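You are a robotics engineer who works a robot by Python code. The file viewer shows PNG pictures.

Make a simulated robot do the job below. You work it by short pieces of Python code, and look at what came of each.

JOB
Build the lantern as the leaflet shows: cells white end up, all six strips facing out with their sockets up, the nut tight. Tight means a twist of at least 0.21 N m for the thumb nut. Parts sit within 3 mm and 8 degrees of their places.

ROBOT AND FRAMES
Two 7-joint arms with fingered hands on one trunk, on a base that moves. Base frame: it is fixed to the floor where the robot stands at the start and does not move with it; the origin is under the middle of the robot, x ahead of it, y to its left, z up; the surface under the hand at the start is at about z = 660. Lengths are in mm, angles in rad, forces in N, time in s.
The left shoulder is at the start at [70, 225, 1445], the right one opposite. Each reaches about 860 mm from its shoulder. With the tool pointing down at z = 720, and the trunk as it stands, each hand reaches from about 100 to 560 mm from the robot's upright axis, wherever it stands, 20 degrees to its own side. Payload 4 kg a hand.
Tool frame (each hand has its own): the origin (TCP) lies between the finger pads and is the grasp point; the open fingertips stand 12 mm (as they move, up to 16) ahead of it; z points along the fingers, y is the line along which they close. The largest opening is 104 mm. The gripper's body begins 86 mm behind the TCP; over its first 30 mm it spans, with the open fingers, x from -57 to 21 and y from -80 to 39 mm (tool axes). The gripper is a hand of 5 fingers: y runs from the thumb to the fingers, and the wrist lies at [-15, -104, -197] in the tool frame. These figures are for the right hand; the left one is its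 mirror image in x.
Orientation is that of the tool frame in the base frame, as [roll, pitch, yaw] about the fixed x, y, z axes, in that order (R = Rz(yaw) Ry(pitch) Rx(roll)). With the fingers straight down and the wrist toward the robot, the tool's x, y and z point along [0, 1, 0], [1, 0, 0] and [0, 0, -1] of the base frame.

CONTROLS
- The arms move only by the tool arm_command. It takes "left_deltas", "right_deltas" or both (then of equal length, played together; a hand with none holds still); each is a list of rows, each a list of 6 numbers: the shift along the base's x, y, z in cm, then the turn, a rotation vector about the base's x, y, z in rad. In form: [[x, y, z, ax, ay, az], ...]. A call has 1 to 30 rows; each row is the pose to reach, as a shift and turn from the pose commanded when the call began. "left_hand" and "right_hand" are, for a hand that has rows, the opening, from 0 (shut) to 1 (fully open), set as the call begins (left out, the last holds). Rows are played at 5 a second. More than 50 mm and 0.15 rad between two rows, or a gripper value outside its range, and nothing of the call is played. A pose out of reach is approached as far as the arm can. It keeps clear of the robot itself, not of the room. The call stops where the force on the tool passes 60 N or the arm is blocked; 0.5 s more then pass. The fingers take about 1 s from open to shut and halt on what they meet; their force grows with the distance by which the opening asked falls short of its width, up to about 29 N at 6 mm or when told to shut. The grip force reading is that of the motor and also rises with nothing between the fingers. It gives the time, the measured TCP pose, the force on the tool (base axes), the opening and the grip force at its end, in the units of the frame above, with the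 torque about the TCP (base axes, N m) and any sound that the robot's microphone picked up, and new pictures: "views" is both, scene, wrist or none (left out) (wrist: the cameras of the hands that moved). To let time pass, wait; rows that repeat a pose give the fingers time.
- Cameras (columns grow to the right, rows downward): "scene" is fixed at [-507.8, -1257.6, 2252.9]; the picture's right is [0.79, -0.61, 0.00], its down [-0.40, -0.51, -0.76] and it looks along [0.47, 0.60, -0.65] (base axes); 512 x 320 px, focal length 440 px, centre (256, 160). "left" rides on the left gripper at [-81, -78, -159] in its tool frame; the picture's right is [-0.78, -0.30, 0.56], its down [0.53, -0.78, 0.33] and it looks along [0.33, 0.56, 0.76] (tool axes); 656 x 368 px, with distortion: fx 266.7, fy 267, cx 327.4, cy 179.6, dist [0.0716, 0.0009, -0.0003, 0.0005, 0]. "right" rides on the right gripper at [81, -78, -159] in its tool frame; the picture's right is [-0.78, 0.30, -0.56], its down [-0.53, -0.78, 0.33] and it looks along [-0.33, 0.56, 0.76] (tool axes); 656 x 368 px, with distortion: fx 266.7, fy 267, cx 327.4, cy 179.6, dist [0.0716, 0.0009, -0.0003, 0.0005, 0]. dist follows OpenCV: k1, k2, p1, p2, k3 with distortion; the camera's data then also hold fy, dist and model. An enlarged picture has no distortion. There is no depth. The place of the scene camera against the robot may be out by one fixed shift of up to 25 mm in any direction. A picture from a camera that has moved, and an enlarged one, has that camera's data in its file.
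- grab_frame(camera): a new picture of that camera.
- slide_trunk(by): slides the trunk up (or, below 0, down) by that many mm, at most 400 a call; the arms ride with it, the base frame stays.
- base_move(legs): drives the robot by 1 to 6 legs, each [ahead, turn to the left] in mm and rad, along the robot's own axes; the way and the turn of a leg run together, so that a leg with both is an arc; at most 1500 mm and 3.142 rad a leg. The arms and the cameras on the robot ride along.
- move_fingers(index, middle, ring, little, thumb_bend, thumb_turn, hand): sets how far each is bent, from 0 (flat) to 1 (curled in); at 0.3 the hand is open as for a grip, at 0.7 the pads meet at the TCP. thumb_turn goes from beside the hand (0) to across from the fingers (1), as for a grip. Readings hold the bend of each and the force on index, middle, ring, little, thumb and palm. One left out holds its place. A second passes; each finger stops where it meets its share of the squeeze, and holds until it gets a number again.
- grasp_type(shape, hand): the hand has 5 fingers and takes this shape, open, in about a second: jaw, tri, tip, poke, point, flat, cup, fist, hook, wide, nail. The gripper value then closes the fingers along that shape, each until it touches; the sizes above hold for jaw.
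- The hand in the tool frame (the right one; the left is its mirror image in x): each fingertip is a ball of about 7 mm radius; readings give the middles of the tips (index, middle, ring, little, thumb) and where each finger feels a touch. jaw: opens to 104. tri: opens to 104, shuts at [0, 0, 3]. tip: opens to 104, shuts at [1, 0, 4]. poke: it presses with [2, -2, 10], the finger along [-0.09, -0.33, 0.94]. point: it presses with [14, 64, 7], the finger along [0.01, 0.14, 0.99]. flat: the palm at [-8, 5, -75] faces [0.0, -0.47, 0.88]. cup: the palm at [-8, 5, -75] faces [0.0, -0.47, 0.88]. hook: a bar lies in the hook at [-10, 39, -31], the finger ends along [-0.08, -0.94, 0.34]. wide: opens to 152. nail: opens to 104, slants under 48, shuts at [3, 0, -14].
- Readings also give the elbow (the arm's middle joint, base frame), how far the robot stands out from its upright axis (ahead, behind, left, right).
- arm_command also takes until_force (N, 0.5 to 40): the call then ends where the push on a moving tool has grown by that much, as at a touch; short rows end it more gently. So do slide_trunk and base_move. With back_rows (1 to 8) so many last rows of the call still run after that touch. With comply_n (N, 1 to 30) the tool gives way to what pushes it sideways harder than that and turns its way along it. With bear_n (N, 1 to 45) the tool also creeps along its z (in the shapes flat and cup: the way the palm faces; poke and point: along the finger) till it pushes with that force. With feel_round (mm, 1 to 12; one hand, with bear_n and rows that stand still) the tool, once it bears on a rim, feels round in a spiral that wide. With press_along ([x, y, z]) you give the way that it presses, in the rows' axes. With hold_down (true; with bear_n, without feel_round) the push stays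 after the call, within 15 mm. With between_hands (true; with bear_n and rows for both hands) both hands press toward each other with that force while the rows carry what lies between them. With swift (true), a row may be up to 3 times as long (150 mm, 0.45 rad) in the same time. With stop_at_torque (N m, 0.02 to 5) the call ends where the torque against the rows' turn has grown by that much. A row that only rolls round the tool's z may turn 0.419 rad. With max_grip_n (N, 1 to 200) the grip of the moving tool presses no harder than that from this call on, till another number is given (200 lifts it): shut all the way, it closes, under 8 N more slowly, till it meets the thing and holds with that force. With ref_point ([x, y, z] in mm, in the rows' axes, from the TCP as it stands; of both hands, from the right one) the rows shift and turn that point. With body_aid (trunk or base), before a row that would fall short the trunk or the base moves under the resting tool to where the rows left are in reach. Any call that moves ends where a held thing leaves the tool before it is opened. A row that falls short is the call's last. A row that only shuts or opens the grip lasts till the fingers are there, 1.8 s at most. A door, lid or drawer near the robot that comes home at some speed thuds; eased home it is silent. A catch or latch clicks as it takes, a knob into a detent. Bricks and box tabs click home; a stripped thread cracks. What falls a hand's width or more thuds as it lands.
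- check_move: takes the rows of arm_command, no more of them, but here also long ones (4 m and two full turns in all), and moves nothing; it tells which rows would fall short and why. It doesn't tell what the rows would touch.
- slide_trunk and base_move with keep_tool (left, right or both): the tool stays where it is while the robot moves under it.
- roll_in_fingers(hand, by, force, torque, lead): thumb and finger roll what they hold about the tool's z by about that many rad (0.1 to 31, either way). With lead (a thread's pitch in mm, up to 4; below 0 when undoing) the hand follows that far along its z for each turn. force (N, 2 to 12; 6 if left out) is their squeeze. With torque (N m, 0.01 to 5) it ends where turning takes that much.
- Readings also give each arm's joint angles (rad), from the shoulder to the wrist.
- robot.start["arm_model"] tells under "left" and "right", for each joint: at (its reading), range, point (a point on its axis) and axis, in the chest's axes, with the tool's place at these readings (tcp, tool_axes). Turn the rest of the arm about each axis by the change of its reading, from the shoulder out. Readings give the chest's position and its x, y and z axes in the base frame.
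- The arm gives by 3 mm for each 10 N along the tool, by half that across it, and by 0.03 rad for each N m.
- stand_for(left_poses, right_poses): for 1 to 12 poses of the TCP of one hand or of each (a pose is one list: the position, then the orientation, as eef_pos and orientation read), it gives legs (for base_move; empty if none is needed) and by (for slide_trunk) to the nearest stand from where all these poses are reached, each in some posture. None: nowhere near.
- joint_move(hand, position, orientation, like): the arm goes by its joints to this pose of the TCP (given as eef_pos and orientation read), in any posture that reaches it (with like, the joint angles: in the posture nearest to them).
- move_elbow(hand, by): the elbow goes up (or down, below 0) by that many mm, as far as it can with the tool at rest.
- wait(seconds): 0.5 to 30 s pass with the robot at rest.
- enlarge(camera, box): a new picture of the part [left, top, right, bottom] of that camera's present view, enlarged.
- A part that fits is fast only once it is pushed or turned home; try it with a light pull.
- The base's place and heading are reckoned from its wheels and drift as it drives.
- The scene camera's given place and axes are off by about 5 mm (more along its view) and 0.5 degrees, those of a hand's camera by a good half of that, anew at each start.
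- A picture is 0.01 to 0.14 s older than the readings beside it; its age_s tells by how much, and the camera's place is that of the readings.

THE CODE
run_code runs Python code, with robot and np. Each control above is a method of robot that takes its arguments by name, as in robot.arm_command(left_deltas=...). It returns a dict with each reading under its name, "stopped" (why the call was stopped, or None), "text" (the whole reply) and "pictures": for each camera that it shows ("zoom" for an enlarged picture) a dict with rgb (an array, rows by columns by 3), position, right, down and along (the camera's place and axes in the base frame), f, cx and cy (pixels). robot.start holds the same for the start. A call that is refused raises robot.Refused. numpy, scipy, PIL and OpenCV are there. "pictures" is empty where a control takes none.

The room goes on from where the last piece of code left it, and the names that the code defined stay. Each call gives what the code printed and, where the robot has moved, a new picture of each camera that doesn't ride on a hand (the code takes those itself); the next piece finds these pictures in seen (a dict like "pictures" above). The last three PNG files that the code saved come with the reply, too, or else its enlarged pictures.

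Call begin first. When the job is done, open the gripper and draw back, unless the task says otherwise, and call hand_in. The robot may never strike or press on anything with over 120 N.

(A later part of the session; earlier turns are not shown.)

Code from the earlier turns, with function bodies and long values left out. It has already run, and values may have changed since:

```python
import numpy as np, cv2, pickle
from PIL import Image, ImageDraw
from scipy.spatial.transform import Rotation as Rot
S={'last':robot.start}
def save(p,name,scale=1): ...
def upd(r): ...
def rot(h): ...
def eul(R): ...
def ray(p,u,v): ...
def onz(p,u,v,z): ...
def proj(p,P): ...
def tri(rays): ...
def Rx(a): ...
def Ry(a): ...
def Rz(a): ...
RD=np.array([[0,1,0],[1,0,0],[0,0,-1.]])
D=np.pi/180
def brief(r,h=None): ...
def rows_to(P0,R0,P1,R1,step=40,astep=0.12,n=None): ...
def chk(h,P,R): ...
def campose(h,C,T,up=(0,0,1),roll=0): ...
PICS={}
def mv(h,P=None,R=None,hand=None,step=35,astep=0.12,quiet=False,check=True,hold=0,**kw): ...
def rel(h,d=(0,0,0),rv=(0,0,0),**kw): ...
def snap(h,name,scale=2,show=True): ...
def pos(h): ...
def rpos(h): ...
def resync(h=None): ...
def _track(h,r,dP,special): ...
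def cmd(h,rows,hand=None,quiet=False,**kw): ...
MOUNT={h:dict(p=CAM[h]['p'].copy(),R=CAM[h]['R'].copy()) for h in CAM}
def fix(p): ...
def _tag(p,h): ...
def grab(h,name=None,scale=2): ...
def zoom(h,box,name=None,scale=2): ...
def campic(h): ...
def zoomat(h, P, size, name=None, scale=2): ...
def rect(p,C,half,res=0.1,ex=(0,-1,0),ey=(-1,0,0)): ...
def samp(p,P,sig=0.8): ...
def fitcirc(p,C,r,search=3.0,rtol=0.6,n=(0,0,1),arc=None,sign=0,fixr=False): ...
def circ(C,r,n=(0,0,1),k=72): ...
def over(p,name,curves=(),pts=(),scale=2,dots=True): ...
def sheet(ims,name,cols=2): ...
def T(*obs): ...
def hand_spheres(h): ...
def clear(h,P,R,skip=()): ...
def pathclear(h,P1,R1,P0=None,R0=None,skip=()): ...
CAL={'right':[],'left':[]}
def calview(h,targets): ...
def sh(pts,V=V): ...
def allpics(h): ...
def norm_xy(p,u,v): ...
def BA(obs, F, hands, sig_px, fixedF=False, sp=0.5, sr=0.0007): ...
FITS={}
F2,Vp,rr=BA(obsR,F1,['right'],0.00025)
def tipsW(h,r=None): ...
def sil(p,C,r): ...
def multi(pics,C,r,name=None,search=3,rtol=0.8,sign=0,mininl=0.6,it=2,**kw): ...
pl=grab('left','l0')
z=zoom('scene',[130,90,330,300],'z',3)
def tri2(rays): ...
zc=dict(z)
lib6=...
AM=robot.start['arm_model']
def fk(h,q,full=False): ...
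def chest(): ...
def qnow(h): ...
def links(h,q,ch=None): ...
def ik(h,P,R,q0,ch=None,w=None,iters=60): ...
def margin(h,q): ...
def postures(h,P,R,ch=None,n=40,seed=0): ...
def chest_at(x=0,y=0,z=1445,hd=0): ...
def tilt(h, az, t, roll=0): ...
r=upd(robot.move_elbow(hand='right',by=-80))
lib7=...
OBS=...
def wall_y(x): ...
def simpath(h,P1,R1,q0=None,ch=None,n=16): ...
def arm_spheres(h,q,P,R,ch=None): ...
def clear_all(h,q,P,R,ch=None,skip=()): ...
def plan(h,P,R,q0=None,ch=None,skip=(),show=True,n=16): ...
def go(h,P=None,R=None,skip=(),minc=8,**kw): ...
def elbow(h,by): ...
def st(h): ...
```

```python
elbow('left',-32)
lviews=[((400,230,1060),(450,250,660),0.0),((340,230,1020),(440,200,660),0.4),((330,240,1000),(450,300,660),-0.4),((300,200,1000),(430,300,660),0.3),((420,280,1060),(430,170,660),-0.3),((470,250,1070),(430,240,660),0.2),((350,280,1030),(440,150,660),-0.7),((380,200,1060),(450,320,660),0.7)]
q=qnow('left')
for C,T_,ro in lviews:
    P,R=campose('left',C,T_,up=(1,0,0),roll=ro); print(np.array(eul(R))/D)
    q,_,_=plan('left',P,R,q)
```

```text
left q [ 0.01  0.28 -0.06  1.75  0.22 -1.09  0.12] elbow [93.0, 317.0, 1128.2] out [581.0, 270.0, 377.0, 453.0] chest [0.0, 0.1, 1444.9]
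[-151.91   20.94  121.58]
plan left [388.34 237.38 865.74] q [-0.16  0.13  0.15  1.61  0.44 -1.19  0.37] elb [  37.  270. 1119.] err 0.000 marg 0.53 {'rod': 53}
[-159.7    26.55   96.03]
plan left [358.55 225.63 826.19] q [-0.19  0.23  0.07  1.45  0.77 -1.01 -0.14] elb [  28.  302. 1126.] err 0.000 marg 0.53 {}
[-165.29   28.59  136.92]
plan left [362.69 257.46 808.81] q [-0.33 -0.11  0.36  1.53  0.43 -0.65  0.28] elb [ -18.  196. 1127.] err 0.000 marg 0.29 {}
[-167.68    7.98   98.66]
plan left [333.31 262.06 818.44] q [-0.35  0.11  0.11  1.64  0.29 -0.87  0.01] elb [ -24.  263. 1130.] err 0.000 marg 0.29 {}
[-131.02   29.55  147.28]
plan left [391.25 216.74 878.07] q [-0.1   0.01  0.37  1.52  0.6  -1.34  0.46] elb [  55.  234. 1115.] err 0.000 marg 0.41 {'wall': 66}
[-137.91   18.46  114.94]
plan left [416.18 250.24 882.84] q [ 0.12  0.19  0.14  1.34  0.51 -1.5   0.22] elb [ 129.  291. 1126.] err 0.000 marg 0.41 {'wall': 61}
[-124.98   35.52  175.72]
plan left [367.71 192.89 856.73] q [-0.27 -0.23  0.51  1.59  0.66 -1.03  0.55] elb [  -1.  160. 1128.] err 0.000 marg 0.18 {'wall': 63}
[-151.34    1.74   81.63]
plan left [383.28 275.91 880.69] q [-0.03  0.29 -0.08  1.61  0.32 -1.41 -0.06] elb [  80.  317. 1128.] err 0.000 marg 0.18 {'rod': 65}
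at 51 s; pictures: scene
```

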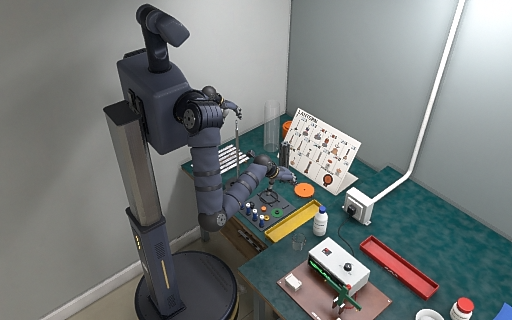

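```python
TGL=dict(base=((420,105,695),130),near=((335,330,680),170),far=((600,340,680),170),A=((400,-115,690),150),cap=(F2['cap'],110))
for C,T_,ro in lviews:
    P,R=campose('left',C,T_,up=(1,0,0),roll=ro)
    go('left',P,R)
    calview('left',TGL)
VL=CAL['left']
sheet([v['full']['rgb'] for v in VL],'s',3)
```

```text
left pos [387.9 238.8 866.7] rpy [-151.9   21.3  121.6] F [-0.4, -0.3, -0.7] T [-0.01, 0.01, -0.02] gap 103.4 ff [0.0, 0.1, 0.0, 0.1, 0.1, 0.1]
    elbow [35.8, 301.1, 1124.5] pred [  37.  271. 1119.] q [-0.17  0.24  0.05  1.62  0.5  -1.14  0.47] {}
left pos [359.8 226.  824.3] rpy [-159.9   26.    95.8] F [-1.1, 0.5, 0.4] T [-0.02, -0.02, 0.0] gap 103.4 ff [0.0, 0.0, 0.0, 0.1, 0.1, 0.0]
    elbow [32.7, 329.6, 1131.8] pred [  30.  329. 1134.] q [-0.19  0.33 -0.06  1.45  0.82 -0.93 -0.05] {}
left pos [361.6 256.9 809.7] rpy [-165.1   28.9  136.9] F [-0.3, -0.4, -0.2] T [-0.02, 0.0, 0.0] gap 103.9 ff [0.0, 0.1, 0.1, 0.0, 0.0, 0.0]
    elbow [-31.9, 272.4, 1134.2] pred [ -26.  222. 1129.] q [-0.38  0.13  0.09  1.52  0.35 -0.55  0.69] {}
left pos [332.7 260.8 819.4] rpy [-167.8    7.6   98.9] F [0.0, 0.3, 0.6] T [0.02, 0.03, 0.02] gap 103.9 ff [0.1, 0.0, 0.0, 0.0, 0.0, 0.0]
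    elbow [-11.8, 363.5, 1153.8] pred [ -14.  346. 1149.] q [-0.34  0.44 -0.23  1.65  0.26 -0.78  0.49] {}
left pos [390.9 215.4 878.2] rpy [-130.9   29.9  147.4] F [-0.6, -0.4, -0.2] T [0.01, 0.0, -0.01] gap 103.9 ff [0.0, 0.0, 0.0, 0.0, 0.0, 0.1]
    elbow [38.1, 339.7, 1136.6] pred [  39.  341. 1137.] q [-0.17  0.36 -0.02  1.52  0.88 -1.08  0.76] {'wall': 31}
left pos [417.5 250.  882.1] rpy [-137.6   18.4  115.1] F [0.3, 1.0, -0.2] T [0.01, -0.07, 0.02] gap 103.9 ff [0.1, 0.0, 0.0, 0.1, 0.1, 0.1]
    elbow [128.8, 370.8, 1155.5] pred [ 129.  373. 1155.] q [ 0.14  0.48 -0.25  1.34  0.84 -1.32  0.46] {'wall': 22}
left pos [367.6 193.7 856.1] rpy [-125.    35.3  175.8] F [0.5, -0.5, -0.4] T [-0.02, -0.01, 0.01] gap 103.9 ff [0.0, 0.0, 0.0, 0.1, 0.0, 0.0]
    elbow [-37.4, 290.6, 1139.9] pred [ -35.  273. 1137.] q [-0.39  0.2   0.03  1.59  0.8  -0.71  1.02] {'wall': 22}
Traceback (most recent call last):
  File "code28", line 5, in <module>
    go('left',P,R)
    ~~^^^^^^^^^^^^
RuntimeError: TOO CLOSE {'wall': -19}
at 67 s; pictures: scene, 240_zoom.png, 241_zoom.png, 242_zoom.png
```

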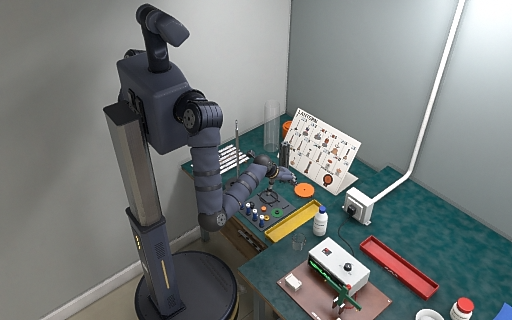

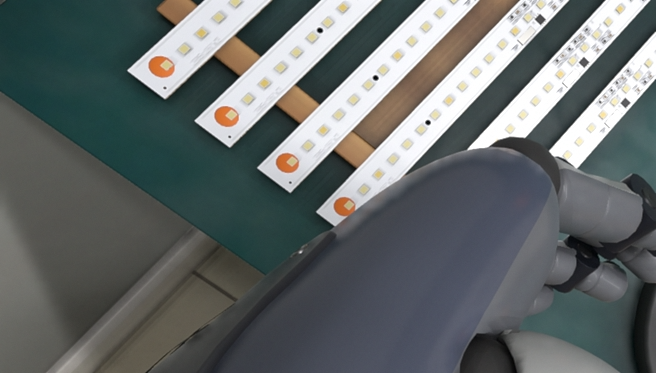

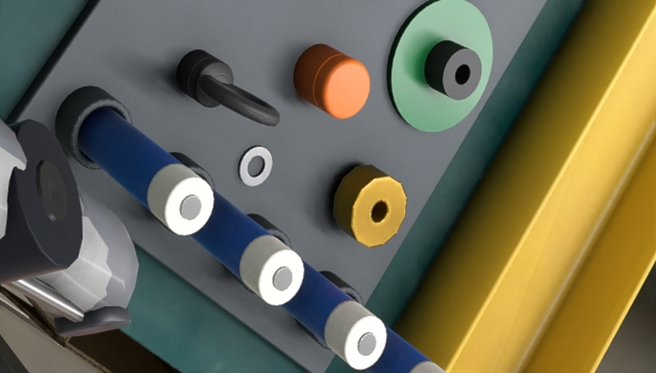

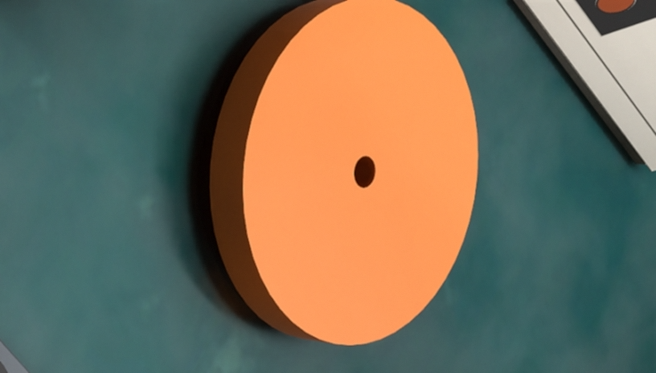

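```python
VL=CAL['left']
sheet([v['full']['rgb'] for v in VL],'s',3)
FEL={'cupFR':('base',9.7,1),'cupFL':('base',9.7,1),'cupNR':('base',9.7,1),'cupNL':('base',9.7,1),'cap':('cap',4.47,1),'nut':('A',4.57,1),'washer':('A',7.74,-1),'hub':('A',4.42,1)}
tiles=[];FITL={}
for n,(k,r_,sg) in FEL.items():
    for i,v in enumerate(VL):
        if k not in v['z']: continue
        p=v['z'][k]; uv=proj(p,F2[n]); H,W=p['rgb'].shape[:2]
        m=r_*p['f']/np.linalg.norm(F2[n]-p['position'])
        if not(m<uv[0]<W-m and m<uv[1]<H-m): continue
        f=fitcirc(p,F2[n],r_,search=9,rtol=0.2,sign=sg)
        if f is None: continue
        FITL[n,i]=(p,f); print(n,i,f['c']-F2[n],round(f['r'],2),round(f['inl'],2))
        im=Image.fromarray(rect(p,f['c'],16,0.2)); d=ImageDraw.Draw(im); q=f['r']/0.2; d.ellipse([80-q,80-q,80+q,80+q],outline='red'); d.text((2,2),n+str(i),fill='yellow'); tiles.append(im)
sheet(tiles,'s2',10)
```

```text
cupFR 0 [ 2.2  -2.18  0.  ] 10.19 0.96
cupFR 1 [ 1.13 -1.89  0.  ] 10.34 0.56
cupFR 2 [ 2.56 -1.77  0.  ] 10.27 0.53
cupFR 3 [ 0.05 -3.3   0.  ] 10.13 0.44
cupFR 4 [3.47 0.42 0.  ] 10.17 0.96
cupFR 5 [ 1.67 -2.83  0.  ] 10.17 0.96
cupFR 6 [4.53 1.61 0.  ] 10.18 0.71
cupFL 0 [ 2.69 -2.12  0.  ] 10.26 0.97
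cupFL 1 [ 1.86 -1.48  0.  ] 10.29 0.96
cupFL 2 [ 3.49 -1.55  0.  ] 10.23 0.97
cupFL 3 [ 0.88 -3.33  0.  ] 10.16 0.97
cupFL 4 [3.89 0.46 0.  ] 10.25 0.91
cupFL 5 [ 2.09 -2.77  0.  ] 10.23 0.93
cupFL 6 [5.04 1.6  0.  ] 10.25 0.93
cupNR 0 [ 1.03 -1.9   0.  ] 10.14 0.97
cupNR 1 [-0.19 -1.47  0.  ] 10.21 0.93
cupNR 2 [ 1.3  -1.18  0.  ] 10.16 0.98
cupNR 3 [-1.13 -2.88  0.  ] 10.13 0.96
cupNR 4 [2.21 0.68 0.  ] 10.13 0.97
cupNR 5 [ 0.67 -2.62  0.  ] 10.19 0.61
cupNR 6 [3.25 1.87 0.  ] 10.13 0.98
cupNL 0 [ 1.23 -0.54  0.  ] 10.19 0.97
cupNL 1 [-0.12  0.14  0.  ] 10.25 0.96
cupNL 2 [1.47 0.27 0.  ] 10.21 0.96
cupNL 3 [-0.88 -1.66  0.  ] 10.18 0.93
cupNL 4 [2.35 2.17 0.  ] 10.17 0.96
cupNL 5 [ 0.88 -1.14  0.  ] 10.15 0.98
cupNL 6 [3.14 3.3  0.  ] 10.18 0.94
cap 0 [  7.19 -11.     0.  ] 4.59 1.0
cap 4 [ 9.22 -8.72  0.  ] 4.57 1.0
cap 6 [11.48 -6.64  0.  ] 4.54 0.32
nut 0 [-0.91 -8.47  0.  ] 4.38 1.0
nut 1 [-2.15 -8.88  0.  ] 4.5 1.0
nut 4 [ 0.48 -5.56  0.  ] 4.3 1.0
nut 5 [-1.66 -9.96  0.  ] 4.31 1.0
nut 6 [ 2.22 -3.31  0.  ] 4.4 0.98
washer 0 [-0.8 -6.3  0. ] 8.09 1.0
washer 1 [-2.34 -6.38  0.  ] 8.03 1.0
washer 4 [ 0.61 -3.34  0.  ] 8.1 1.0
washer 5 [-1.29 -7.46  0.  ] 8.1 0.59
washer 6 [ 2.06 -1.33  0.  ] 8.02 1.0
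hub 1 [-0.07 -9.66  0.  ] 4.36 1.0
hub 4 [ 2.25 -6.41  0.  ] 4.34 1.0
hub 6 [ 3.97 -4.15  0.  ] 4.31 1.0
at 67 s; pictures: s.png, s2.png
```

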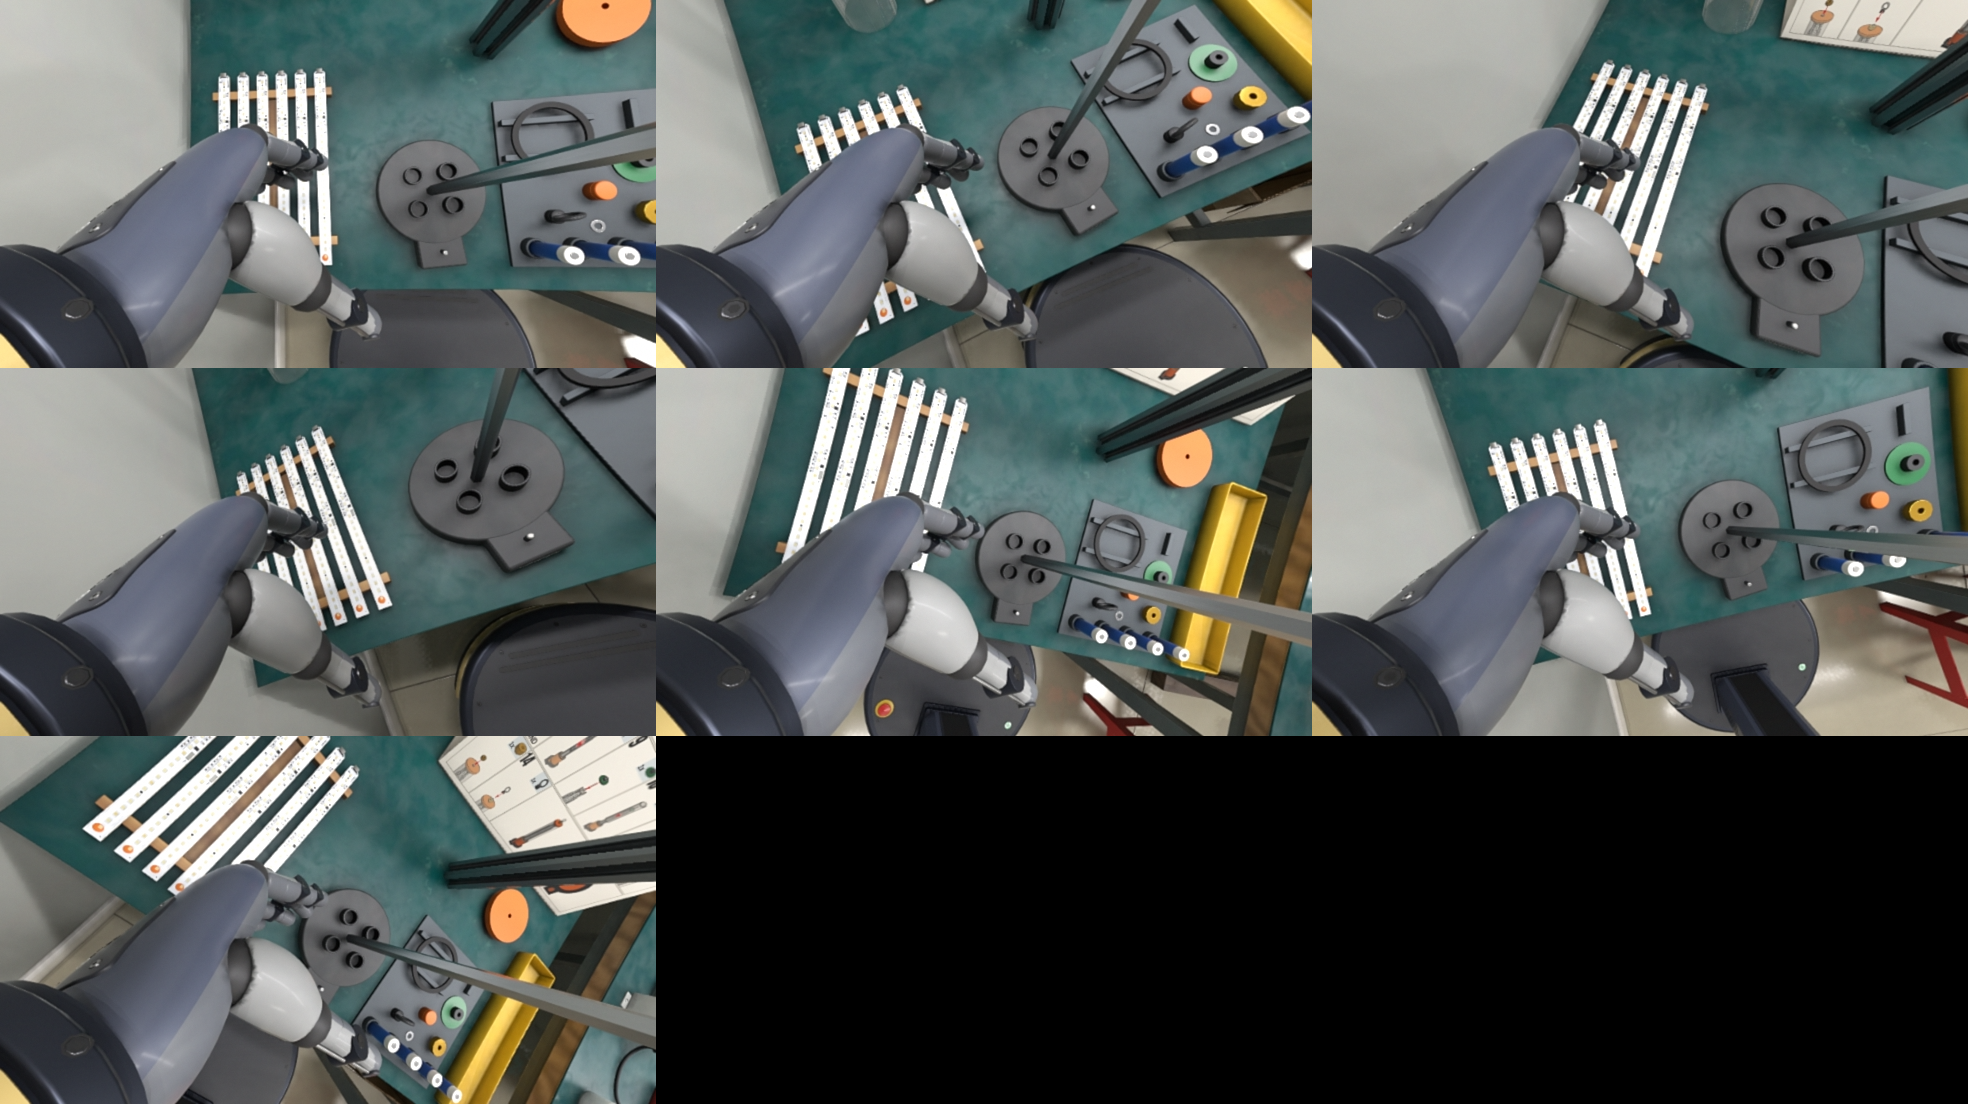

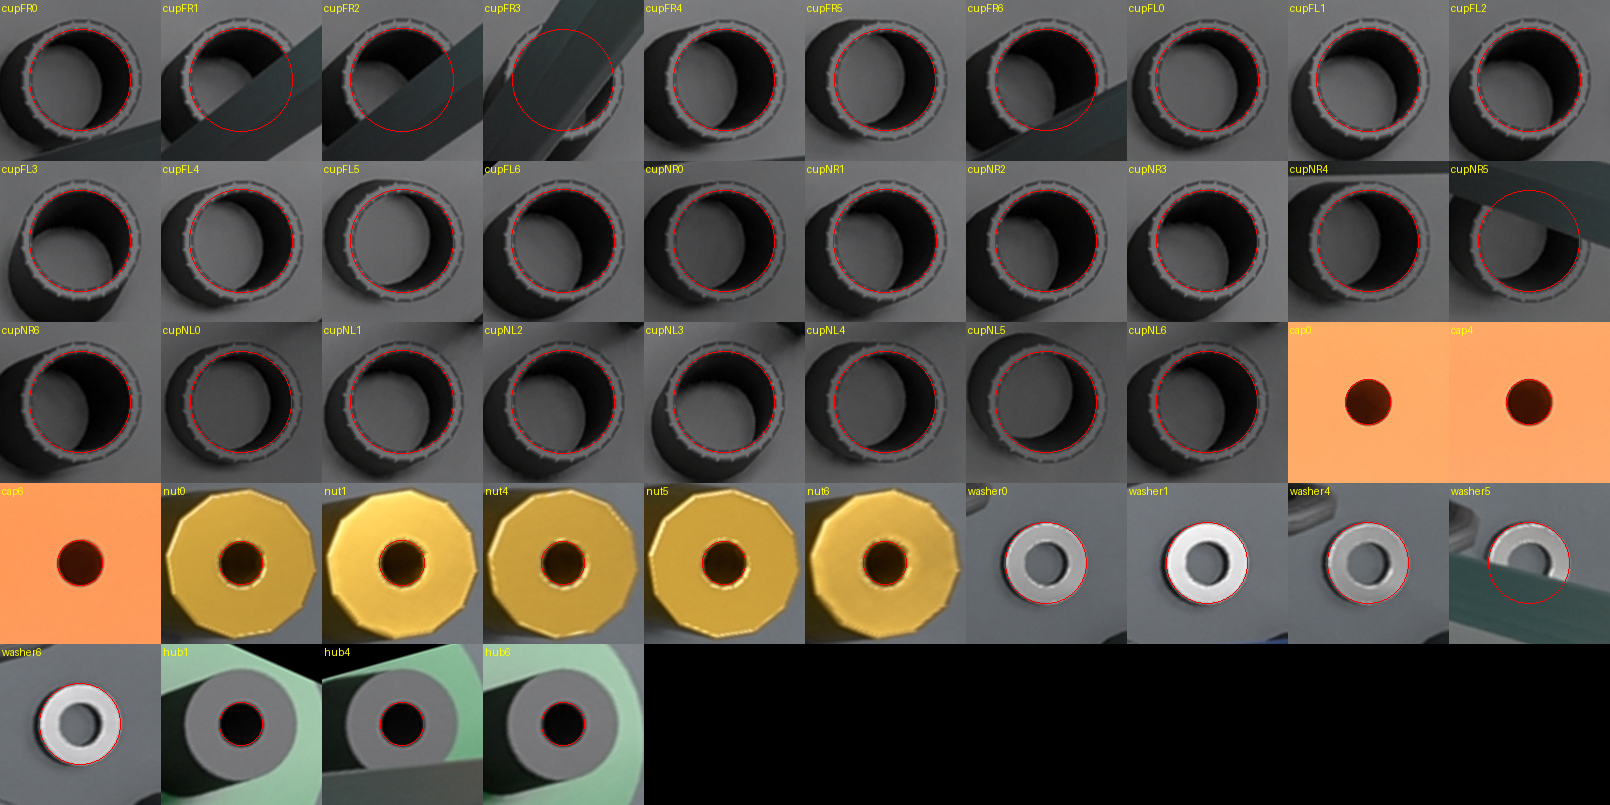

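```python
obsR=[('right',i,n,norm_xy(p,*f['uv'])) for (n,i),(p,f) in FITS.items() if f['inl']>0.9 and n!='cupFL' and n!='cupNL']
obsL=[('left',i,n,norm_xy(p,*f['uv'])) for (n,i),(p,f) in FITL.items() if f['inl']>0.9]
F3,Vp,rr=BA(obsR+obsL,F2,['right','left'],0.0003,sp=0.6,sr=0.001)
for n in F3: print(n,F3[n])
for k in Vp: print(k,Vp[k]*np.r_[[.6]*3,[1]*3])
TW=tipsW('left'); ims=[]
for k in [0,4]:
    p=zoomat('left',TW[k],45); ims.append(over(p,None,[sil(p,t,7) for t in TW],scale=1.5))
sheet(ims,'s',2)
```

```text
mount {'right': array([ 1.73, -8.8 , -1.06, -0.61,  1.32,  0.51]), 'left': array([ 2.98,  2.4 ,  2.75, -5.76, -4.23, -6.93])} sd [0.64 0.88 0.91 1.18 1.2  1.45 0.7  0.93 0.91 1.11 1.56 1.5 ] rms(sig) 0.23551049640389726 pose dev rms [0.72 0.91 0.52 0.3  0.31 0.82]
c2 [358.64 -67.02 730.55]
c3 [ 360.84 -116.93  730.62]
c4 [ 363.01 -166.82  730.71]
cap [ 679.54 -118.12  678.64]
cupFL [449.06 136.27 696.02]
cupFR [454.95  91.65 696.06]
cupNL [404.44 130.3  695.89]
cupNR [410.37  85.69 696.04]
hub [ 472.35 -149.    679.58]
knob [431.52 -96.29 683.46]
nut [ 405.55 -149.68  681.3 ]
washer [386.62 -96.52 668.02]
('left', 0) [-0.13  0.31  0.21  0.47 -0.12 -0.52]
('left', 1) [ 0.11 -0.72 -0.21 -0.05  0.13 -0.42]
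('left', 2) [-0.37 -0.09 -0.06 -0.07  0.2   0.07]
('left', 3) [-0.1   0.25  0.46 -0.24 -0.05  0.39]
('left', 4) [ 0.34 -0.68 -0.24 -0.38 -0.27  0.92]
('left', 5) [ 0.04  0.36 -0.03  0.28 -0.05  0.58]
('left', 6) [ 0.09  0.1  -0.06  0.12  0.09 -0.94]
('right', 0) [ 1.05 -0.24  0.71  0.28 -0.16 -0.18]
('right', 1) [-0.68  0.48 -0.    0.23  0.29  0.34]
('right', 2) [ 0.56 -0.43  0.   -0.42  0.14  1.78]
('right', 3) [ 0.03  0.75 -0.42 -0.5  -0.86 -0.74]
('right', 4) [ 0.4  -0.13 -0.04 -0.23 -0.14 -2.  ]
('right', 5) [-0.51  1.15  0.17  0.39 -0.04 -0.16]
('right', 6) [-0.64  0.42 -0.38  0.27  0.2  -0.01]
('right', 7) [-0.08 -0.75  0.41 -0.06  0.64  0.52]
('right', 8) [ 0.03 -0.66 -0.38 -0.34 -0.18  0.12]
at 67 s; pictures: s.png
```

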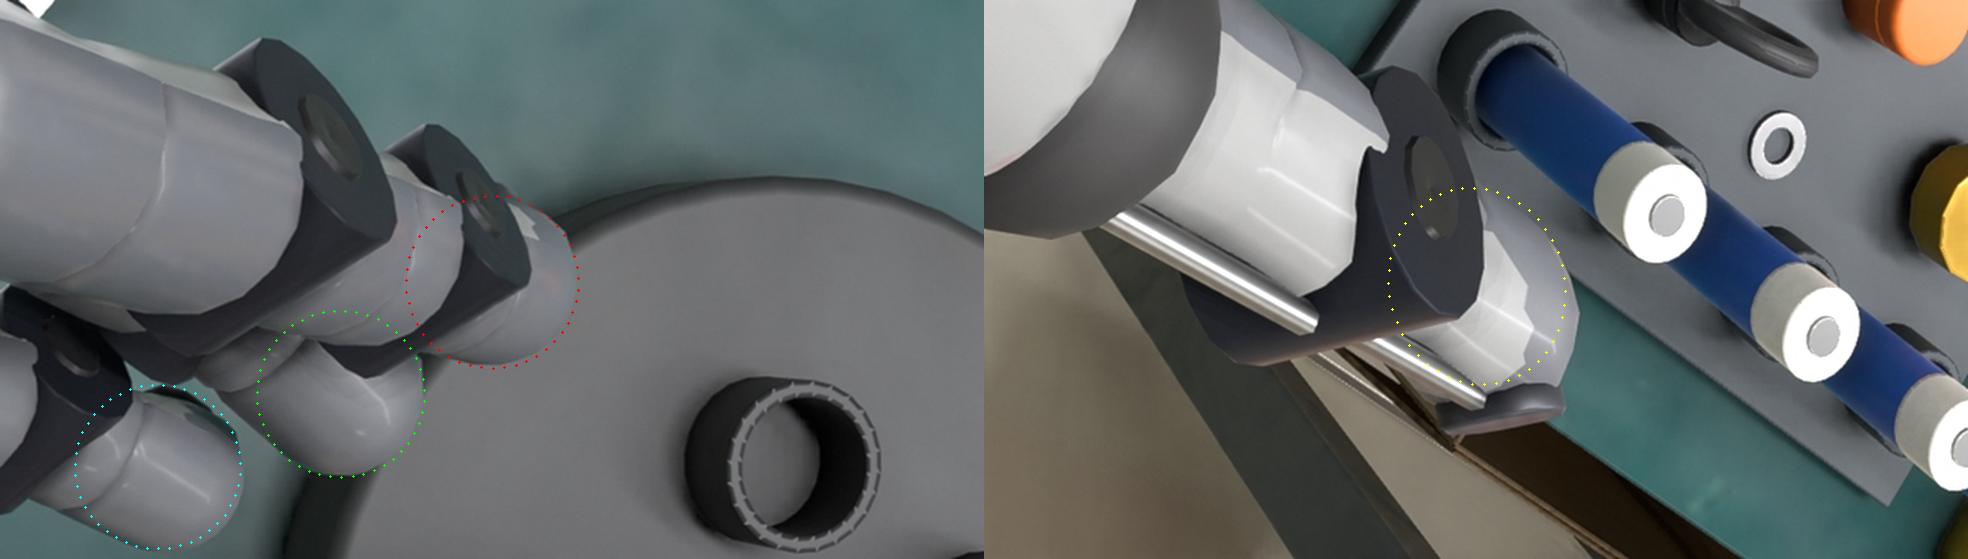

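```python
LC=np.mean([F3['cup'+n] for n in ['FL','FR','NL','NR']],0); print(LC)
OBS['rod']=(LC[0],LC[1],8,660,1085); OBS['base']=(LC[0],LC[1],72,660,698)
pickle.dump(dict(MOUNT=MOUNT,F3=F3),open('cal.pkl','wb'))
def hand(h,val,n=4,quiet=True,**kw):
    r=cmd(h,[[0]*6]*n,hand=val,quiet=quiet,**kw); return r
def shape(h,s):
    r=upd(robot.grasp_type(shape=s,hand=h)); return r
def tips(h): print('   gap',S['last'][h+'_finger_gap'],'tips',S['last'][h+'_fingertips'],'F',S['last'][h+'_finger forces'],'bend',S['last'][h+'_bend'])
for s in ['tri','tip','nail','wide','jaw']:
    shape('right',s); print(s); tips('right')
    for v in [0.7,0.45,0.3,0.17,0.05]:
        hand('right',v,n=5); print(v,end=' '); tips('right')
    hand('right',1)
```

```text
[429.71 110.98 696.  ]
tri
   gap 102.3 tips [[8.4, 58.5, 3.7], [-8.6, 59.5, 4.5], [-25.5, -7.2, -49.3], [-37.1, -9.0, -55.6], [-0.3, -59.4, 2.3]] F [0.1, 0.0, 0.1, 0.0, 0.0, 0.1] bend [0.31, 0.3, 0.91, 0.92, 0.3, 0.97]
0.7    gap 73.3 tips [[8.8, 43.0, 4.8], [-8.4, 42.7, 3.3], [-26.0, -6.4, -55.8], [-36.9, -9.4, -61.8], [0.7, -44.5, 2.7]] F [0.0, 0.1, 0.0, 0.0, 0.1, 0.1] bend [0.42, 0.42, 0.95, 0.97, 0.41, 0.99]
0.45    gap 46.5 tips [[9.3, 30.4, 3.9], [-8.9, 30.3, 2.7], [-26.0, -6.4, -55.8], [-36.9, -9.4, -61.8], [0.0, -31.8, 2.5]] F [0.0, 0.1, 0.0, 0.0, 0.0, 0.0] bend [0.52, 0.53, 0.95, 0.96, 0.52, 1.0]
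0.3    gap 29.3 tips [[8.0, 23.0, 4.7], [-8.7, 22.3, 4.3], [-26.0, -6.4, -55.8], [-35.9, -7.7, -61.7], [0.4, -22.9, 3.1]] F [0.0, 0.1, 0.0, 0.0, 0.0, 0.0] bend [0.58, 0.58, 0.95, 0.96, 0.59, 1.0]
0.17    gap 17.3 tips [[8.6, 15.9, 4.6], [-8.7, 15.9, 4.5], [-24.6, -6.6, -55.4], [-36.8, -7.4, -61.6], [0.6, -16.6, 3.0]] F [0.1, 0.1, 0.0, 0.0, 0.0, 0.1] bend [0.63, 0.63, 0.95, 0.96, 0.64, 1.0]
0.05    gap 5.3 tips [[9.0, 9.2, 3.4], [-8.6, 8.8, 3.1], [-24.6, -6.6, -55.4], [-35.1, -7.9, -62.5], [0.4, -10.0, 2.6]] F [0.1, 0.0, 0.0, 0.0, 0.0, 0.0] bend [0.69, 0.68, 0.95, 0.97, 0.68, 1.0]
tip
   gap 94.5 tips [[0.9, 54.7, 3.3], [-9.5, -3.1, -45.4], [-25.0, -7.3, -55.4], [-35.1, -7.9, -62.5], [0.6, -58.2, 1.0]] F [0.1, 0.0, 0.0, 0.0, 0.0, 0.1] bend [0.32, 0.92, 0.95, 0.96, 0.34, 0.97]
0.7    gap 75.5 tips [[-0.1, 43.7, 4.3], [-8.5, -3.6, -46.5], [-25.0, -7.3, -55.4], [-35.1, -7.9, -62.5], [0.1, -44.8, 3.1]] F [0.0, 0.0, 0.1, 0.0, 0.0, 0.1] bend [0.41, 0.93, 0.95, 0.96, 0.42, 0.99]
0.45    gap 46.3 tips [[0.5, 30.7, 3.1], [-8.1, -3.1, -49.0], [-25.0, -7.3, -55.4], [-36.7, -8.2, -61.2], [0.2, -32.0, 3.0]] F [0.0, 0.0, 0.0, 0.0, 0.1, 0.0] bend [0.51, 0.93, 0.95, 0.96, 0.53, 1.0]
0.3    gap 32.1 tips [[0.5, 23.0, 4.3], [-8.1, -3.1, -49.0], [-25.0, -7.3, -55.4], [-35.1, -8.6, -61.2], [0.5, -24.5, 2.3]] F [0.1, 0.1, 0.0, 0.1, 0.1, 0.0] bend [0.58, 0.93, 0.95, 0.96, 0.57, 1.0]
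0.17    gap 18.2 tips [[-0.1, 15.6, 3.7], [-9.0, -2.9, -46.9], [-24.7, -7.0, -55.2], [-35.1, -8.6, -61.2], [0.6, -16.7, 3.9]] F [0.0, 0.1, 0.0, 0.1, 0.0, 0.0] bend [0.63, 0.93, 0.95, 0.96, 0.63, 1.0]
0.05    gap 3.4 tips [[1.3, 10.2, 4.0], [-9.0, -4.6, -48.5], [-25.0, -6.6, -55.4], [-35.1, -8.6, -61.2], [0.0, -11.0, 2.7]] F [0.0, 0.1, 0.0, 0.0, 0.0, 0.1] bend [0.66, 0.93, 0.95, 0.96, 0.68, 1.0]
nail
   gap 96.3 tips [[0.1, 57.3, 3.2], [-7.0, -3.5, -47.3], [-25.0, -6.6, -55.4], [-35.1, -8.6, -61.2], [0.2, -60.2, 1.9]] F [0.1, 0.0, 0.1, 0.0, 0.1, 0.0] bend [0.31, 0.93, 0.95, 0.96, 0.34, 0.98]
0.7    gap 74.1 tips [[0.1, 42.9, 4.1], [-7.0, -3.5, -47.3], [-25.0, -6.6, -55.4], [-35.1, -8.6, -61.2], [0.6, -44.6, 2.4]] F [0.0, 0.1, 0.0, 0.0, 0.0, 0.1] bend [0.41, 0.93, 0.95, 0.96, 0.41, 1.0]
0.45    gap 45.0 tips [[1.0, 29.6, -14.2], [-7.9, -4.1, -47.1], [-25.0, -6.6, -55.4], [-36.6, -9.0, -62.4], [1.5, -30.6, -14.0]] F [0.1, 0.0, 0.0, 0.0, 0.0, 0.1] bend [0.61, 0.93, 0.95, 0.96, 0.39, 1.0]
0.3    gap 32.5 tips [[1.8, 22.8, -14.4], [-7.9, -4.1, -47.1], [-25.0, -6.6, -55.4], [-35.6, -8.3, -61.6], [2.8, -23.4, -14.6]] F [0.1, 0.0, 0.1, 0.1, 0.0, 0.0] bend [0.7, 0.93, 0.95, 0.96, 0.5, 1.0]
0.17    gap 16.5 tips [[3.1, 16.0, -13.0], [-7.9, -4.1, -47.1], [-25.0, -6.6, -55.4], [-35.6, -8.3, -61.6], [2.9, -15.4, -15.1]] F [0.0, 0.0, 0.0, 0.0, 0.0, 0.0] bend [0.72, 0.93, 0.95, 0.96, 0.5, 1.0]
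0.05    gap 4.8 tips [[2.5, 9.9, -13.5], [-9.5, -4.1, -47.3], [-25.0, -6.6, -55.4], [-36.2, -7.6, -61.4], [3.0, -10.6, -15.2]] F [0.1, 0.0, 0.0, 0.0, 0.0, 0.1] bend [0.74, 0.93, 0.95, 0.96, 0.5, 1.0]
wide
   gap 150.8 tips [[5.9, 81.5, -14.3], [-11.5, 78.2, -11.8], [-30.2, 75.6, -12.1], [-45.6, 67.5, -27.1], [0.7, -83.5, -13.7]] F [0.1, 0.0, 0.0, 0.0, 0.0, 0.1] bend [0.14, 0.2, 0.2, 0.17, 0.0, 1.0]
0.7    gap 106.2 tips [[6.4, 60.0, 1.4], [-11.2, 60.5, 2.6], [-27.5, 61.0, -1.4], [-43.9, 59.0, -19.5], [-0.7, -61.0, 1.2]] F [0.0, 0.0, 0.1, 0.0, 0.0, 0.1] bend [0.3, 0.29, 0.29, 0.28, 0.3, 0.97]
0.45    gap 69.7 tips [[5.4, 40.9, 3.6], [-10.7, 40.8, 3.6], [-27.5, 42.6, 0.6], [-43.3, 44.4, -12.5], [0.1, -41.8, 4.1]] F [0.0, 0.0, 0.1, 0.0, 0.0, 0.1] bend [0.44, 0.44, 0.44, 0.43, 0.43, 0.99]
0.3    gap 45.8 tips [[5.5, 30.0, 4.0], [-11.1, 30.2, 4.3], [-26.3, 29.8, 0.3], [-42.3, 31.8, -12.3], [0.0, -31.1, 2.8]] F [0.1, 0.0, 0.0, 0.1, 0.0, 0.1] bend [0.53, 0.52, 0.52, 0.53, 0.53, 1.0]
0.17    gap 27.0 tips [[6.6, 19.3, 4.2], [-10.6, 20.1, 4.8], [-27.4, 20.8, 0.2], [-43.3, 22.8, -11.2], [0.6, -20.0, 3.1]] F [0.0, 0.1, 0.0, 0.0, 0.0, 0.0] bend [0.61, 0.6, 0.6, 0.6, 0.59, 1.0]
0.05    gap 7.9 tips [[5.5, 9.7, 3.7], [-11.4, 11.0, 4.1], [-26.9, 10.5, -0.1], [-41.9, 13.6, -11.7], [-0.4, -11.8, 3.1]] F [0.0, 0.1, 0.0, 0.0, 0.0, 0.0] bend [0.68, 0.67, 0.67, 0.67, 0.67, 1.0]
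jaw
   gap 100.3 tips [[5.9, 59.2, 1.8], [-10.3, 60.0, 3.5], [-26.8, 64.9, -1.7], [-43.6, 61.1, -22.2], [2.4, -59.5, 0.7]] F [0.0, 0.0, 0.0, 0.0, 0.0, 0.1] bend [0.3, 0.3, 0.26, 0.26, 0.26, 1.0]
0.7    gap 70.3 tips [[5.7, 41.7, 4.5], [-10.9, 44.3, 5.1], [-26.8, 44.8, 0.0], [-41.9, 45.2, -12.8], [-0.2, -43.8, 2.4]] F [0.0, 0.1, 0.0, 0.0, 0.0, 0.0] bend [0.42, 0.42, 0.42, 0.42, 0.44, 0.99]
0.45    gap 46.5 tips [[6.5, 30.0, 4.2], [-11.0, 30.5, 4.7], [-26.4, 31.0, 0.1], [-41.8, 33.6, -12.8], [0.4, -30.7, 2.4]] F [0.0, 0.0, 0.1, 0.2, 0.0, 0.0] bend [0.52, 0.52, 0.52, 0.52, 0.52, 1.0]
0.3    gap 31.3 tips [[5.6, 22.8, 4.3], [-11.6, 22.5, 4.5], [-27.1, 24.3, -0.2], [-43.1, 24.3, -12.5], [-0.8, -23.5, 3.1]] F [0.0, 0.1, 0.0, 0.1, 0.1, 0.0] bend [0.58, 0.58, 0.58, 0.58, 0.58, 1.0]
0.17    gap 17.4 tips [[6.0, 16.1, 3.9], [-10.5, 15.8, 4.8], [-27.5, 17.5, -0.2], [-42.8, 18.6, -12.3], [0.0, -17.9, 2.3]] F [0.1, 0.0, 0.1, 0.1, 0.0, 0.0] bend [0.63, 0.64, 0.63, 0.63, 0.64, 1.0]
0.05    gap 4.7 tips [[5.5, 10.6, 3.8], [-10.6, 9.1, 3.9], [-26.2, 9.8, 0.2], [-42.7, 11.4, -12.1], [-0.2, -10.2, 3.1]] F [0.0, 0.0, 0.1, 0.0, 0.1, 0.0] bend [0.68, 0.69, 0.68, 0.68, 0.69, 1.0]
at 138 s; pictures: scene
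```

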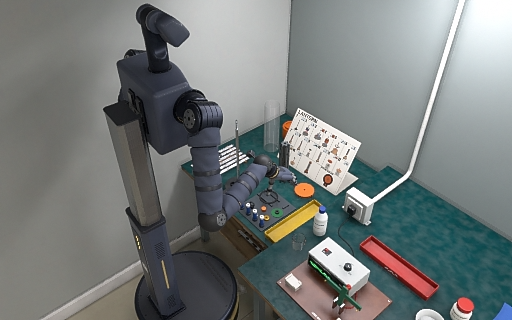

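```python
CELL={'c4':F3['c4'],'c3':F3['c3'],'c2':F3['c2'],'c1':F3['c2']+(F3['c2']-F3['c3'])}
CUP={n:F3['cup'+n] for n in ['FL','FR','NL','NR']}
def gp(C,R,off=(0,1.2,3.7)): return np.array(C,float)-R@np.array(off,float)
TL=18
Rp=tilt('right',90,TL); q=qnow('right')
for P,R in [(gp(CELL['c4']+[0,0,60],Rp),Rp),(gp(CELL['c4']-[0,0,12],Rp),Rp),(gp(CELL['c4']+[0,0,90],Rp),Rp)]:
    q,_,_=plan('right',P,R,q)
q1=q
for n,az in (('FR',115),('FR',130),('NR',70),('NR',55)):
    R=tilt('right',az,TL); q=q1
    for P in [gp(CUP[n]+[0,-60,130],R),gp(CUP[n]+[0,0,75],R),gp(CUP[n]+[0,0,39],R)]:
        q,_,_=plan('right',P,R,q)
```

```text
plan right [ 361.81 -167.96  794.23] q [-0.27  0.33 -0.35  1.45  0.33 -0.38  0.35] elb [   4. -325. 1138.] err 0.000 marg 0.37 {}
plan right [ 361.81 -167.96  722.23] q [-0.11  0.3  -0.51  1.06  0.43 -0.12  0.32] elb [  53. -314. 1128.] err 0.000 marg 0.70 {'table': 42}
plan right [ 361.81 -167.96  824.23] q [-0.31  0.34 -0.32  1.59  0.31 -0.48  0.37] elb [  -9. -329. 1142.] err 0.000 marg 0.70 {'table': 42}
plan right [454.35  30.11 829.58] q [ 0.21  0.1  -0.7   1.15  0.47 -0.58  0.11] elb [ 152. -244. 1127.] err 0.000 marg 0.50 {'rod': 66}
plan right [454.35  90.11 774.58] q [ 0.34 -0.12 -0.76  0.65  0.54 -0.31  0.02] elb [ 193. -172. 1144.] err 0.000 marg 0.28 {'rod': 25, 'base': 60}
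plan right [454.35  90.11 738.58] q [ 0.49 -0.3  -0.62  0.1   1.84 -0.16 -1.42] elb [ 231. -116. 1179.] err 0.050 marg 0.05 {'rod': 25, 'base': 25, 'table': 58}
plan right [454.77  30.01 829.58] q [ 0.37  0.17 -0.91  1.05  0.91 -0.57 -0.23] elb [ 201. -267. 1146.] err 0.000 marg 0.57 {'rod': 58}
plan right [454.77  90.01 774.58] q [ 0.48 -0.14 -0.89  0.46  1.25 -0.38 -0.71] elb [ 231. -165. 1164.] err 0.000 marg 0.26 {'rod': 28, 'base': 60}
plan right [454.77  90.01 738.58] q [ 0.44 -0.24 -0.89  0.3   1.6  -0.34 -1.11] elb [ 217. -134. 1165.] err 0.229 marg 0.10 {'rod': 28, 'base': 24, 'table': 58}
plan right [408.86  25.03 829.56] q [-0.23 -0.38 -0.2   1.32 -0.78 -0.52  0.98] elb [  19. -100. 1145.] err 0.000 marg 0.02 {'rod': 51}
plan right [408.86  85.03 774.56] q [-0.02 -0.38 -0.32  0.84 -1.24 -0.5   1.67] elb [  83.  -97. 1142.] err 0.000 marg 0.02 {'rod': 23, 'base': 58}
plan right [408.86  85.03 738.56] q [ 0.15 -0.37 -0.42  0.49 -1.47 -0.49  2.11] elb [ 133. -100. 1147.] err 0.000 marg 0.02 {'rod': 23, 'base': 22, 'table': 58}
plan right [408.74  25.44 829.56] q [-0.21 -0.38 -0.3   1.25 -1.1  -0.69  1.53] elb [  26.  -97. 1145.] err 0.000 marg 0.02 {'rod': 31}
plan right [408.74  85.44 774.56] q [ 0.07 -0.38 -0.52  0.69 -1.25 -0.77  2.09] elb [ 108.  -94. 1146.] err 0.000 marg 0.02 {'rod': 26, 'base': 59}
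plan right [408.74  85.44 738.56] q [ 0.38 -0.38 -1.57  0.24 -0.43 -0.82  2.58] elb [ 181.  -84. 1169.] err 0.014 marg 0.02 {'rod': 26, 'base': 23, 'table': 58}
at 138 s; pictures: none, as the robot has not moved
```

```python
def trunk(by,**kw):
    z0=S['last']['chest position'][2]
    r=upd(robot.slide_trunk(by=by,**kw))
    for h in ['left','right']:
        keep=kw.get('keep_tool') in (h,'both')
        _track(h,r,np.array([0,0,0 if keep else by],float),False)
    brief(r); print('   chest',r['chest position'],r['trunk travel left (down, up)']); return r
st('left')
elbow('left',-15)
PL,RL=campose('left',(330,290,1060),(430,130,700),up=(1,0,0),roll=-0.3); print(PL,np.array(eul(RL))/D)
q,_,_=plan('left',PL+[0,0,140],RL)
q,_,_=plan('right',(370,-200,1020),tilt('right',90,TL))
```

```text
left q [-0.39  0.21  0.03  1.59  0.81 -0.71  1.01] elbow [-37.4, 290.6, 1139.9] out [457.0, 270.0, 364.0, 453.0] chest [0.3, -0.7, 1446.3]
    left q [-0.36 -0.01  0.26  1.59  0.75 -0.87  0.78] elbow [-28.1, 225.7, 1129.2] out [457.0, 270.0, 365.0, 453.0] chest [-0.8, -0.1, 1444.3]
[344.76 199.64 888.12] [-129.36   44.32  152.64]
plan left [ 344.76  199.64 1028.12] q [-0.47  0.2   0.29  2.1   0.98 -1.23  0.77] elb [ -59.  297. 1149.] err 0.000 marg 0.39 {'wall': 63}
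plan right [ 370 -200 1020] q [-0.4   0.48 -0.09  2.24  0.43 -1.04  0.46] elb [ -26. -377. 1166.] err 0.000 marg 0.27 {}
at 139 s; pictures: scene
```

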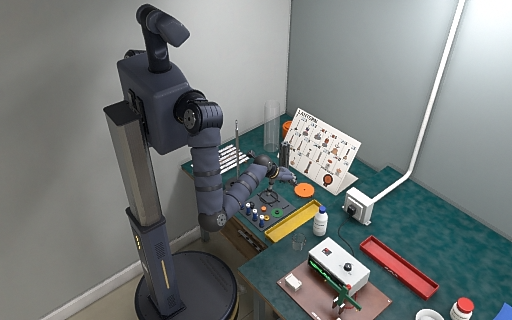

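```python
for C,T_,ro in [((300,270,1060),(430,230,700),0.1),((280,290,1060),(430,230,700),0.2),((280,300,1060),(420,250,700),0.3)]:
    PL,RL=campose('left',C,T_,up=(1,0,0),roll=ro); print(PL,np.array(eul(RL))/D,PL+RL@np.array([15,-104,-197]))
    q,_,_=plan('left',PL+[0,0,140],RL)
```

```text
[331.06 250.   868.79] [-160.74   33.73  112.26] [ 249.3   362.19 1043.66]
plan left [ 331.06  250.   1008.79] q [-0.51  0.41  0.24  2.13  0.88 -1.14  0.44] elb [ -62.  361. 1173.] err 0.000 marg 0.38 {'wall': 30}
[320.03 263.41 871.28] [-164.13   35.8   105.38] [ 238.48  385.82 1039.25]
plan left [ 320.03  263.41 1011.28] q [-0.57  0.46  0.29  2.1   1.05 -1.08  0.27] elb [ -72.  376. 1187.] err 0.000 marg 0.39 {'wall': 14}
[316.39 281.94 869.54] [-164.55   32.12   99.69] [ 247.7   400.46 1045.84]
plan left [ 316.39  281.94 1009.54] q [-0.55  0.53  0.3   2.08  1.08 -1.12  0.19] elb [ -63.  396. 1194.] err 0.000 marg 0.39 {'wall': -5}
at 139 s; pictures: none, as the robot has not moved
```

```python
RL=tilt('left',-100,8)
go('left',(410,280,1020),RL)
go('right',(370,-190,1000),tilt('right',90,TL))
trunk(-140); st('left'); st('right')
shape('right','tri'); hand('right',0.36); tips('right')
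grab('left','a'); grab('right','b')
```

```text
Traceback (most recent call last):
  File "code35", line 3, in <module>
    go('left',(410,280,1020),RL)
    ~~^^^^^^^^^^^^^^^^^^^^^^^^^^
RuntimeError: TOO CLOSE {'wall': -21}
at 139 s; pictures: none, as the robot has not moved
```

```python
for q,e,P,R in simpath('left',np.array([410,280,1020.]),RL,n=8): print(P,q,links('left',q)[1],links('left',q)[2])
for o in postures('left',(410,280,1020),RL,n=60):
    if o[1][1]<340: print(o)
```

```text
[366.69 194.64 855.76] [-0.36 -0.01  0.26  1.59  0.75 -0.87  0.78] [ -28.57  226.17 1128.67] [ 247.26  304.94 1009.52]
[372.11 205.31 876.29] [-0.36  0.05  0.22  1.67  0.71 -0.91  0.72] [ -29.05  246.84 1129.59] [ 259.57  313.88 1036.36]
[377.52 215.98 896.82] [-0.36  0.12  0.18  1.75  0.68 -0.95  0.65] [ -27.42  269.08 1131.43] [ 271.13  321.11 1063.26]
[382.93 226.65 917.35] [-0.35  0.2   0.15  1.81  0.66 -0.98  0.58] [ -23.8   292.51 1134.54] [ 281.7   326.76 1089.99]
[388.35 237.32 937.88] [-0.34  0.27  0.12  1.88  0.65 -1.01  0.5 ] [ -18.36  316.72 1139.23] [ 291.08  331.02 1116.3 ]
[393.76 247.99 958.41] [-0.33  0.35  0.09  1.94  0.64 -1.04  0.42] [ -11.39  341.3  1145.78] [ 299.13  334.15 1141.97]
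[399.17 258.66 978.94] [-0.31  0.44  0.06  1.99  0.64 -1.06  0.33] [  -3.25  365.86 1154.41] [ 305.73  336.43 1166.8 ]
[404.59 269.33 999.47] [-0.29  0.52  0.04  2.04  0.64 -1.07  0.24] [   5.62  390.04 1165.31] [ 310.84  338.19 1190.63]
[ 410.  280. 1020.] [-0.27  0.61  0.02  2.09  0.65 -1.08  0.14] [  14.74  413.55 1178.6 ] [ 314.47  339.78 1213.32]
(array([-0.24,  0.31,  0.2 ,  2.09,  0.59, -1.27, -0.14]), array([  14.  ,  328.36, 1135.44]), np.float64(0.4235810861242264))
(array([-0.24,  0.3 ,  0.2 ,  2.09,  0.59, -1.27, -0.15]), array([  14.19,  326.93, 1134.93]), np.float64(0.42358006529405134))
(array([-0.23,  0.27,  0.22,  2.09,  0.59, -1.29, -0.17]), array([  15.4 ,  318.72, 1132.13]), np.float64(0.423574276405529))
(array([-0.16,  0.04,  0.37,  2.09,  0.5 , -1.42, -0.4 ]), array([  35.28,  244.34, 1116.25]), np.float64(0.4235247191465916))
(array([-0.15,  0.02,  0.38,  2.09,  0.49, -1.43, -0.42]), array([  37.3 ,  239.07, 1115.78]), np.float64(0.42143367689944894))
(array([-0.13, -0.03,  0.42,  2.09,  0.47, -1.46, -0.47]), array([  44.01,  222.98, 1114.9 ]), np.float64(0.3706601424413097))
(array([-0.1 , -0.1 ,  0.47,  2.09,  0.43, -1.49, -0.54]), array([  54.55,  200.92, 1115.12]), np.float64(0.30095188356046776))
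(array([-0.09, -0.12,  0.48,  2.09,  0.42, -1.5 , -0.56]), array([  57.3 ,  195.68, 1115.44]), np.float64(0.2843101519766247))
(array([-0.08, -0.14,  0.5 ,  2.09,  0.41, -1.51, -0.58]), array([  60.85,  189.18, 1115.97]), np.float64(0.26365846982844277))
(array([-0.08, -0.14,  0.5 ,  2.09,  0.41, -1.52, -0.59]), array([  61.78,  187.52, 1116.13]), np.float64(0.25836375371653475))
(array([-0.06, -0.17,  0.52,  2.09,  0.39, -1.53, -0.62]), array([  66.16,  179.93, 1117.02]), np.float64(0.23413812025422007))
(array([-0.06, -0.18,  0.53,  2.09,  0.39, -1.53, -0.63]), array([  68.06,  176.77, 1117.45]), np.float64(0.22402491820764545))
(array([-0.03, -0.22,  0.57,  2.09,  0.36, -1.55, -0.68]), array([  76.82,  162.93, 1119.88]), np.float64(0.17949240057724217))
(array([-0.01, -0.25,  0.6 ,  2.09,  0.34, -1.57, -0.72]), array([  83.48,  153.22, 1122.11]), np.float64(0.14796394088123127))
(array([ 0.02, -0.28,  0.63,  2.09,  0.32, -1.58, -0.75]), array([  90.16,  144.05, 1124.66]), np.float64(0.1180012999344896))
(array([ 0.02, -0.29,  0.63,  2.09,  0.32, -1.58, -0.76]), array([  91.2 ,  142.67, 1125.08]), np.float64(0.11344467592150648))
(array([ 0.04, -0.31,  0.66,  2.09,  0.3 , -1.59, -0.79]), array([  96.13,  136.34, 1127.16]), np.float64(0.09255995360444991))
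(array([ 0.04, -0.31,  0.66,  2.09,  0.3 , -1.59, -0.79]), array([  97.44,  134.71, 1127.73]), np.float64(0.08715404327401266))
(array([-0.03, -0.22,  0.57,  2.09, -2.78,  1.55,  2.46]), array([  77.33,  162.44, 1119.99]), np.float64(0.0813127135571925))
(array([ 1.61, -0.29,  2.5 ,  2.09,  2.57,  1.32,  0.77]), array([ 388.62,  140.46, 1439.67]), np.float64(0.06467311311235502))
(array([-0.  , -0.26,  0.6 ,  2.09, -2.8 ,  1.57,  2.42]), array([  84.34,  152.27, 1122.36]), np.float64(0.060011829682506956))
(array([ 1.57, -0.34,  2.45,  2.09,  2.59,  1.35,  0.82]), array([ 384.  ,  125.91, 1427.53]), np.float64(0.0583449689863077))
(array([ 0.07, -0.35,  0.7 ,  2.09,  0.27, -1.61, -0.84]), array([ 106.59,  123.77, 1132.01]), np.float64(0.050673422074817676))
(array([ 0.07, -0.35,  0.7 ,  2.09,  0.27, -1.61, -0.84]), array([ 106.93,  123.38, 1132.18]), np.float64(0.04937590367086381))
(array([ 0.01, -0.27,  0.62,  2.09, -2.81,  1.57,  2.4 ]), array([  88.13,  147.05, 1123.79]), np.float64(0.048602264753357716))
(array([ 0.09, -0.37,  0.72,  2.09,  0.26, -1.61, -0.86]), array([ 110.83,  118.99, 1134.14]), np.float64(0.034572721817265284))
(array([ 1.54, -0.37,  2.42,  2.09,  2.61,  1.37,  0.86]), array([ 380.87,  117.85, 1420.2 ]), np.float64(0.03123365466522937))
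(array([ 1.54, -0.37,  2.42,  2.09, -0.54, -1.37, -2.28]), array([ 380.85,  117.75, 1420.3 ]), np.float64(0.030903079024297453))
(array([ 1.54, -0.37,  2.41,  2.09,  2.61,  1.37,  0.86]), array([ 380.69,  117.43, 1419.79]), np.float64(0.0297830483131174))
(array([ 1.53, -0.38,  2.41,  2.09,  2.61,  1.38,  0.87]), array([ 380.06,  115.94, 1418.38]), np.float64(0.02474107380738938))
(array([ 1.64, -0.25,  2.54,  2.09,  2.56,  1.29,  0.72]), array([ 391.67,  153.  , 1449.17]), np.float64(0.023674081709133876))
(array([ 1.64, -0.25,  2.54,  2.09,  2.56,  1.29,  0.72]), array([ 391.77,  153.43, 1449.47]), np.float64(0.02232448423790645))
at 139 s; pictures: none, as the robot has not moved
```

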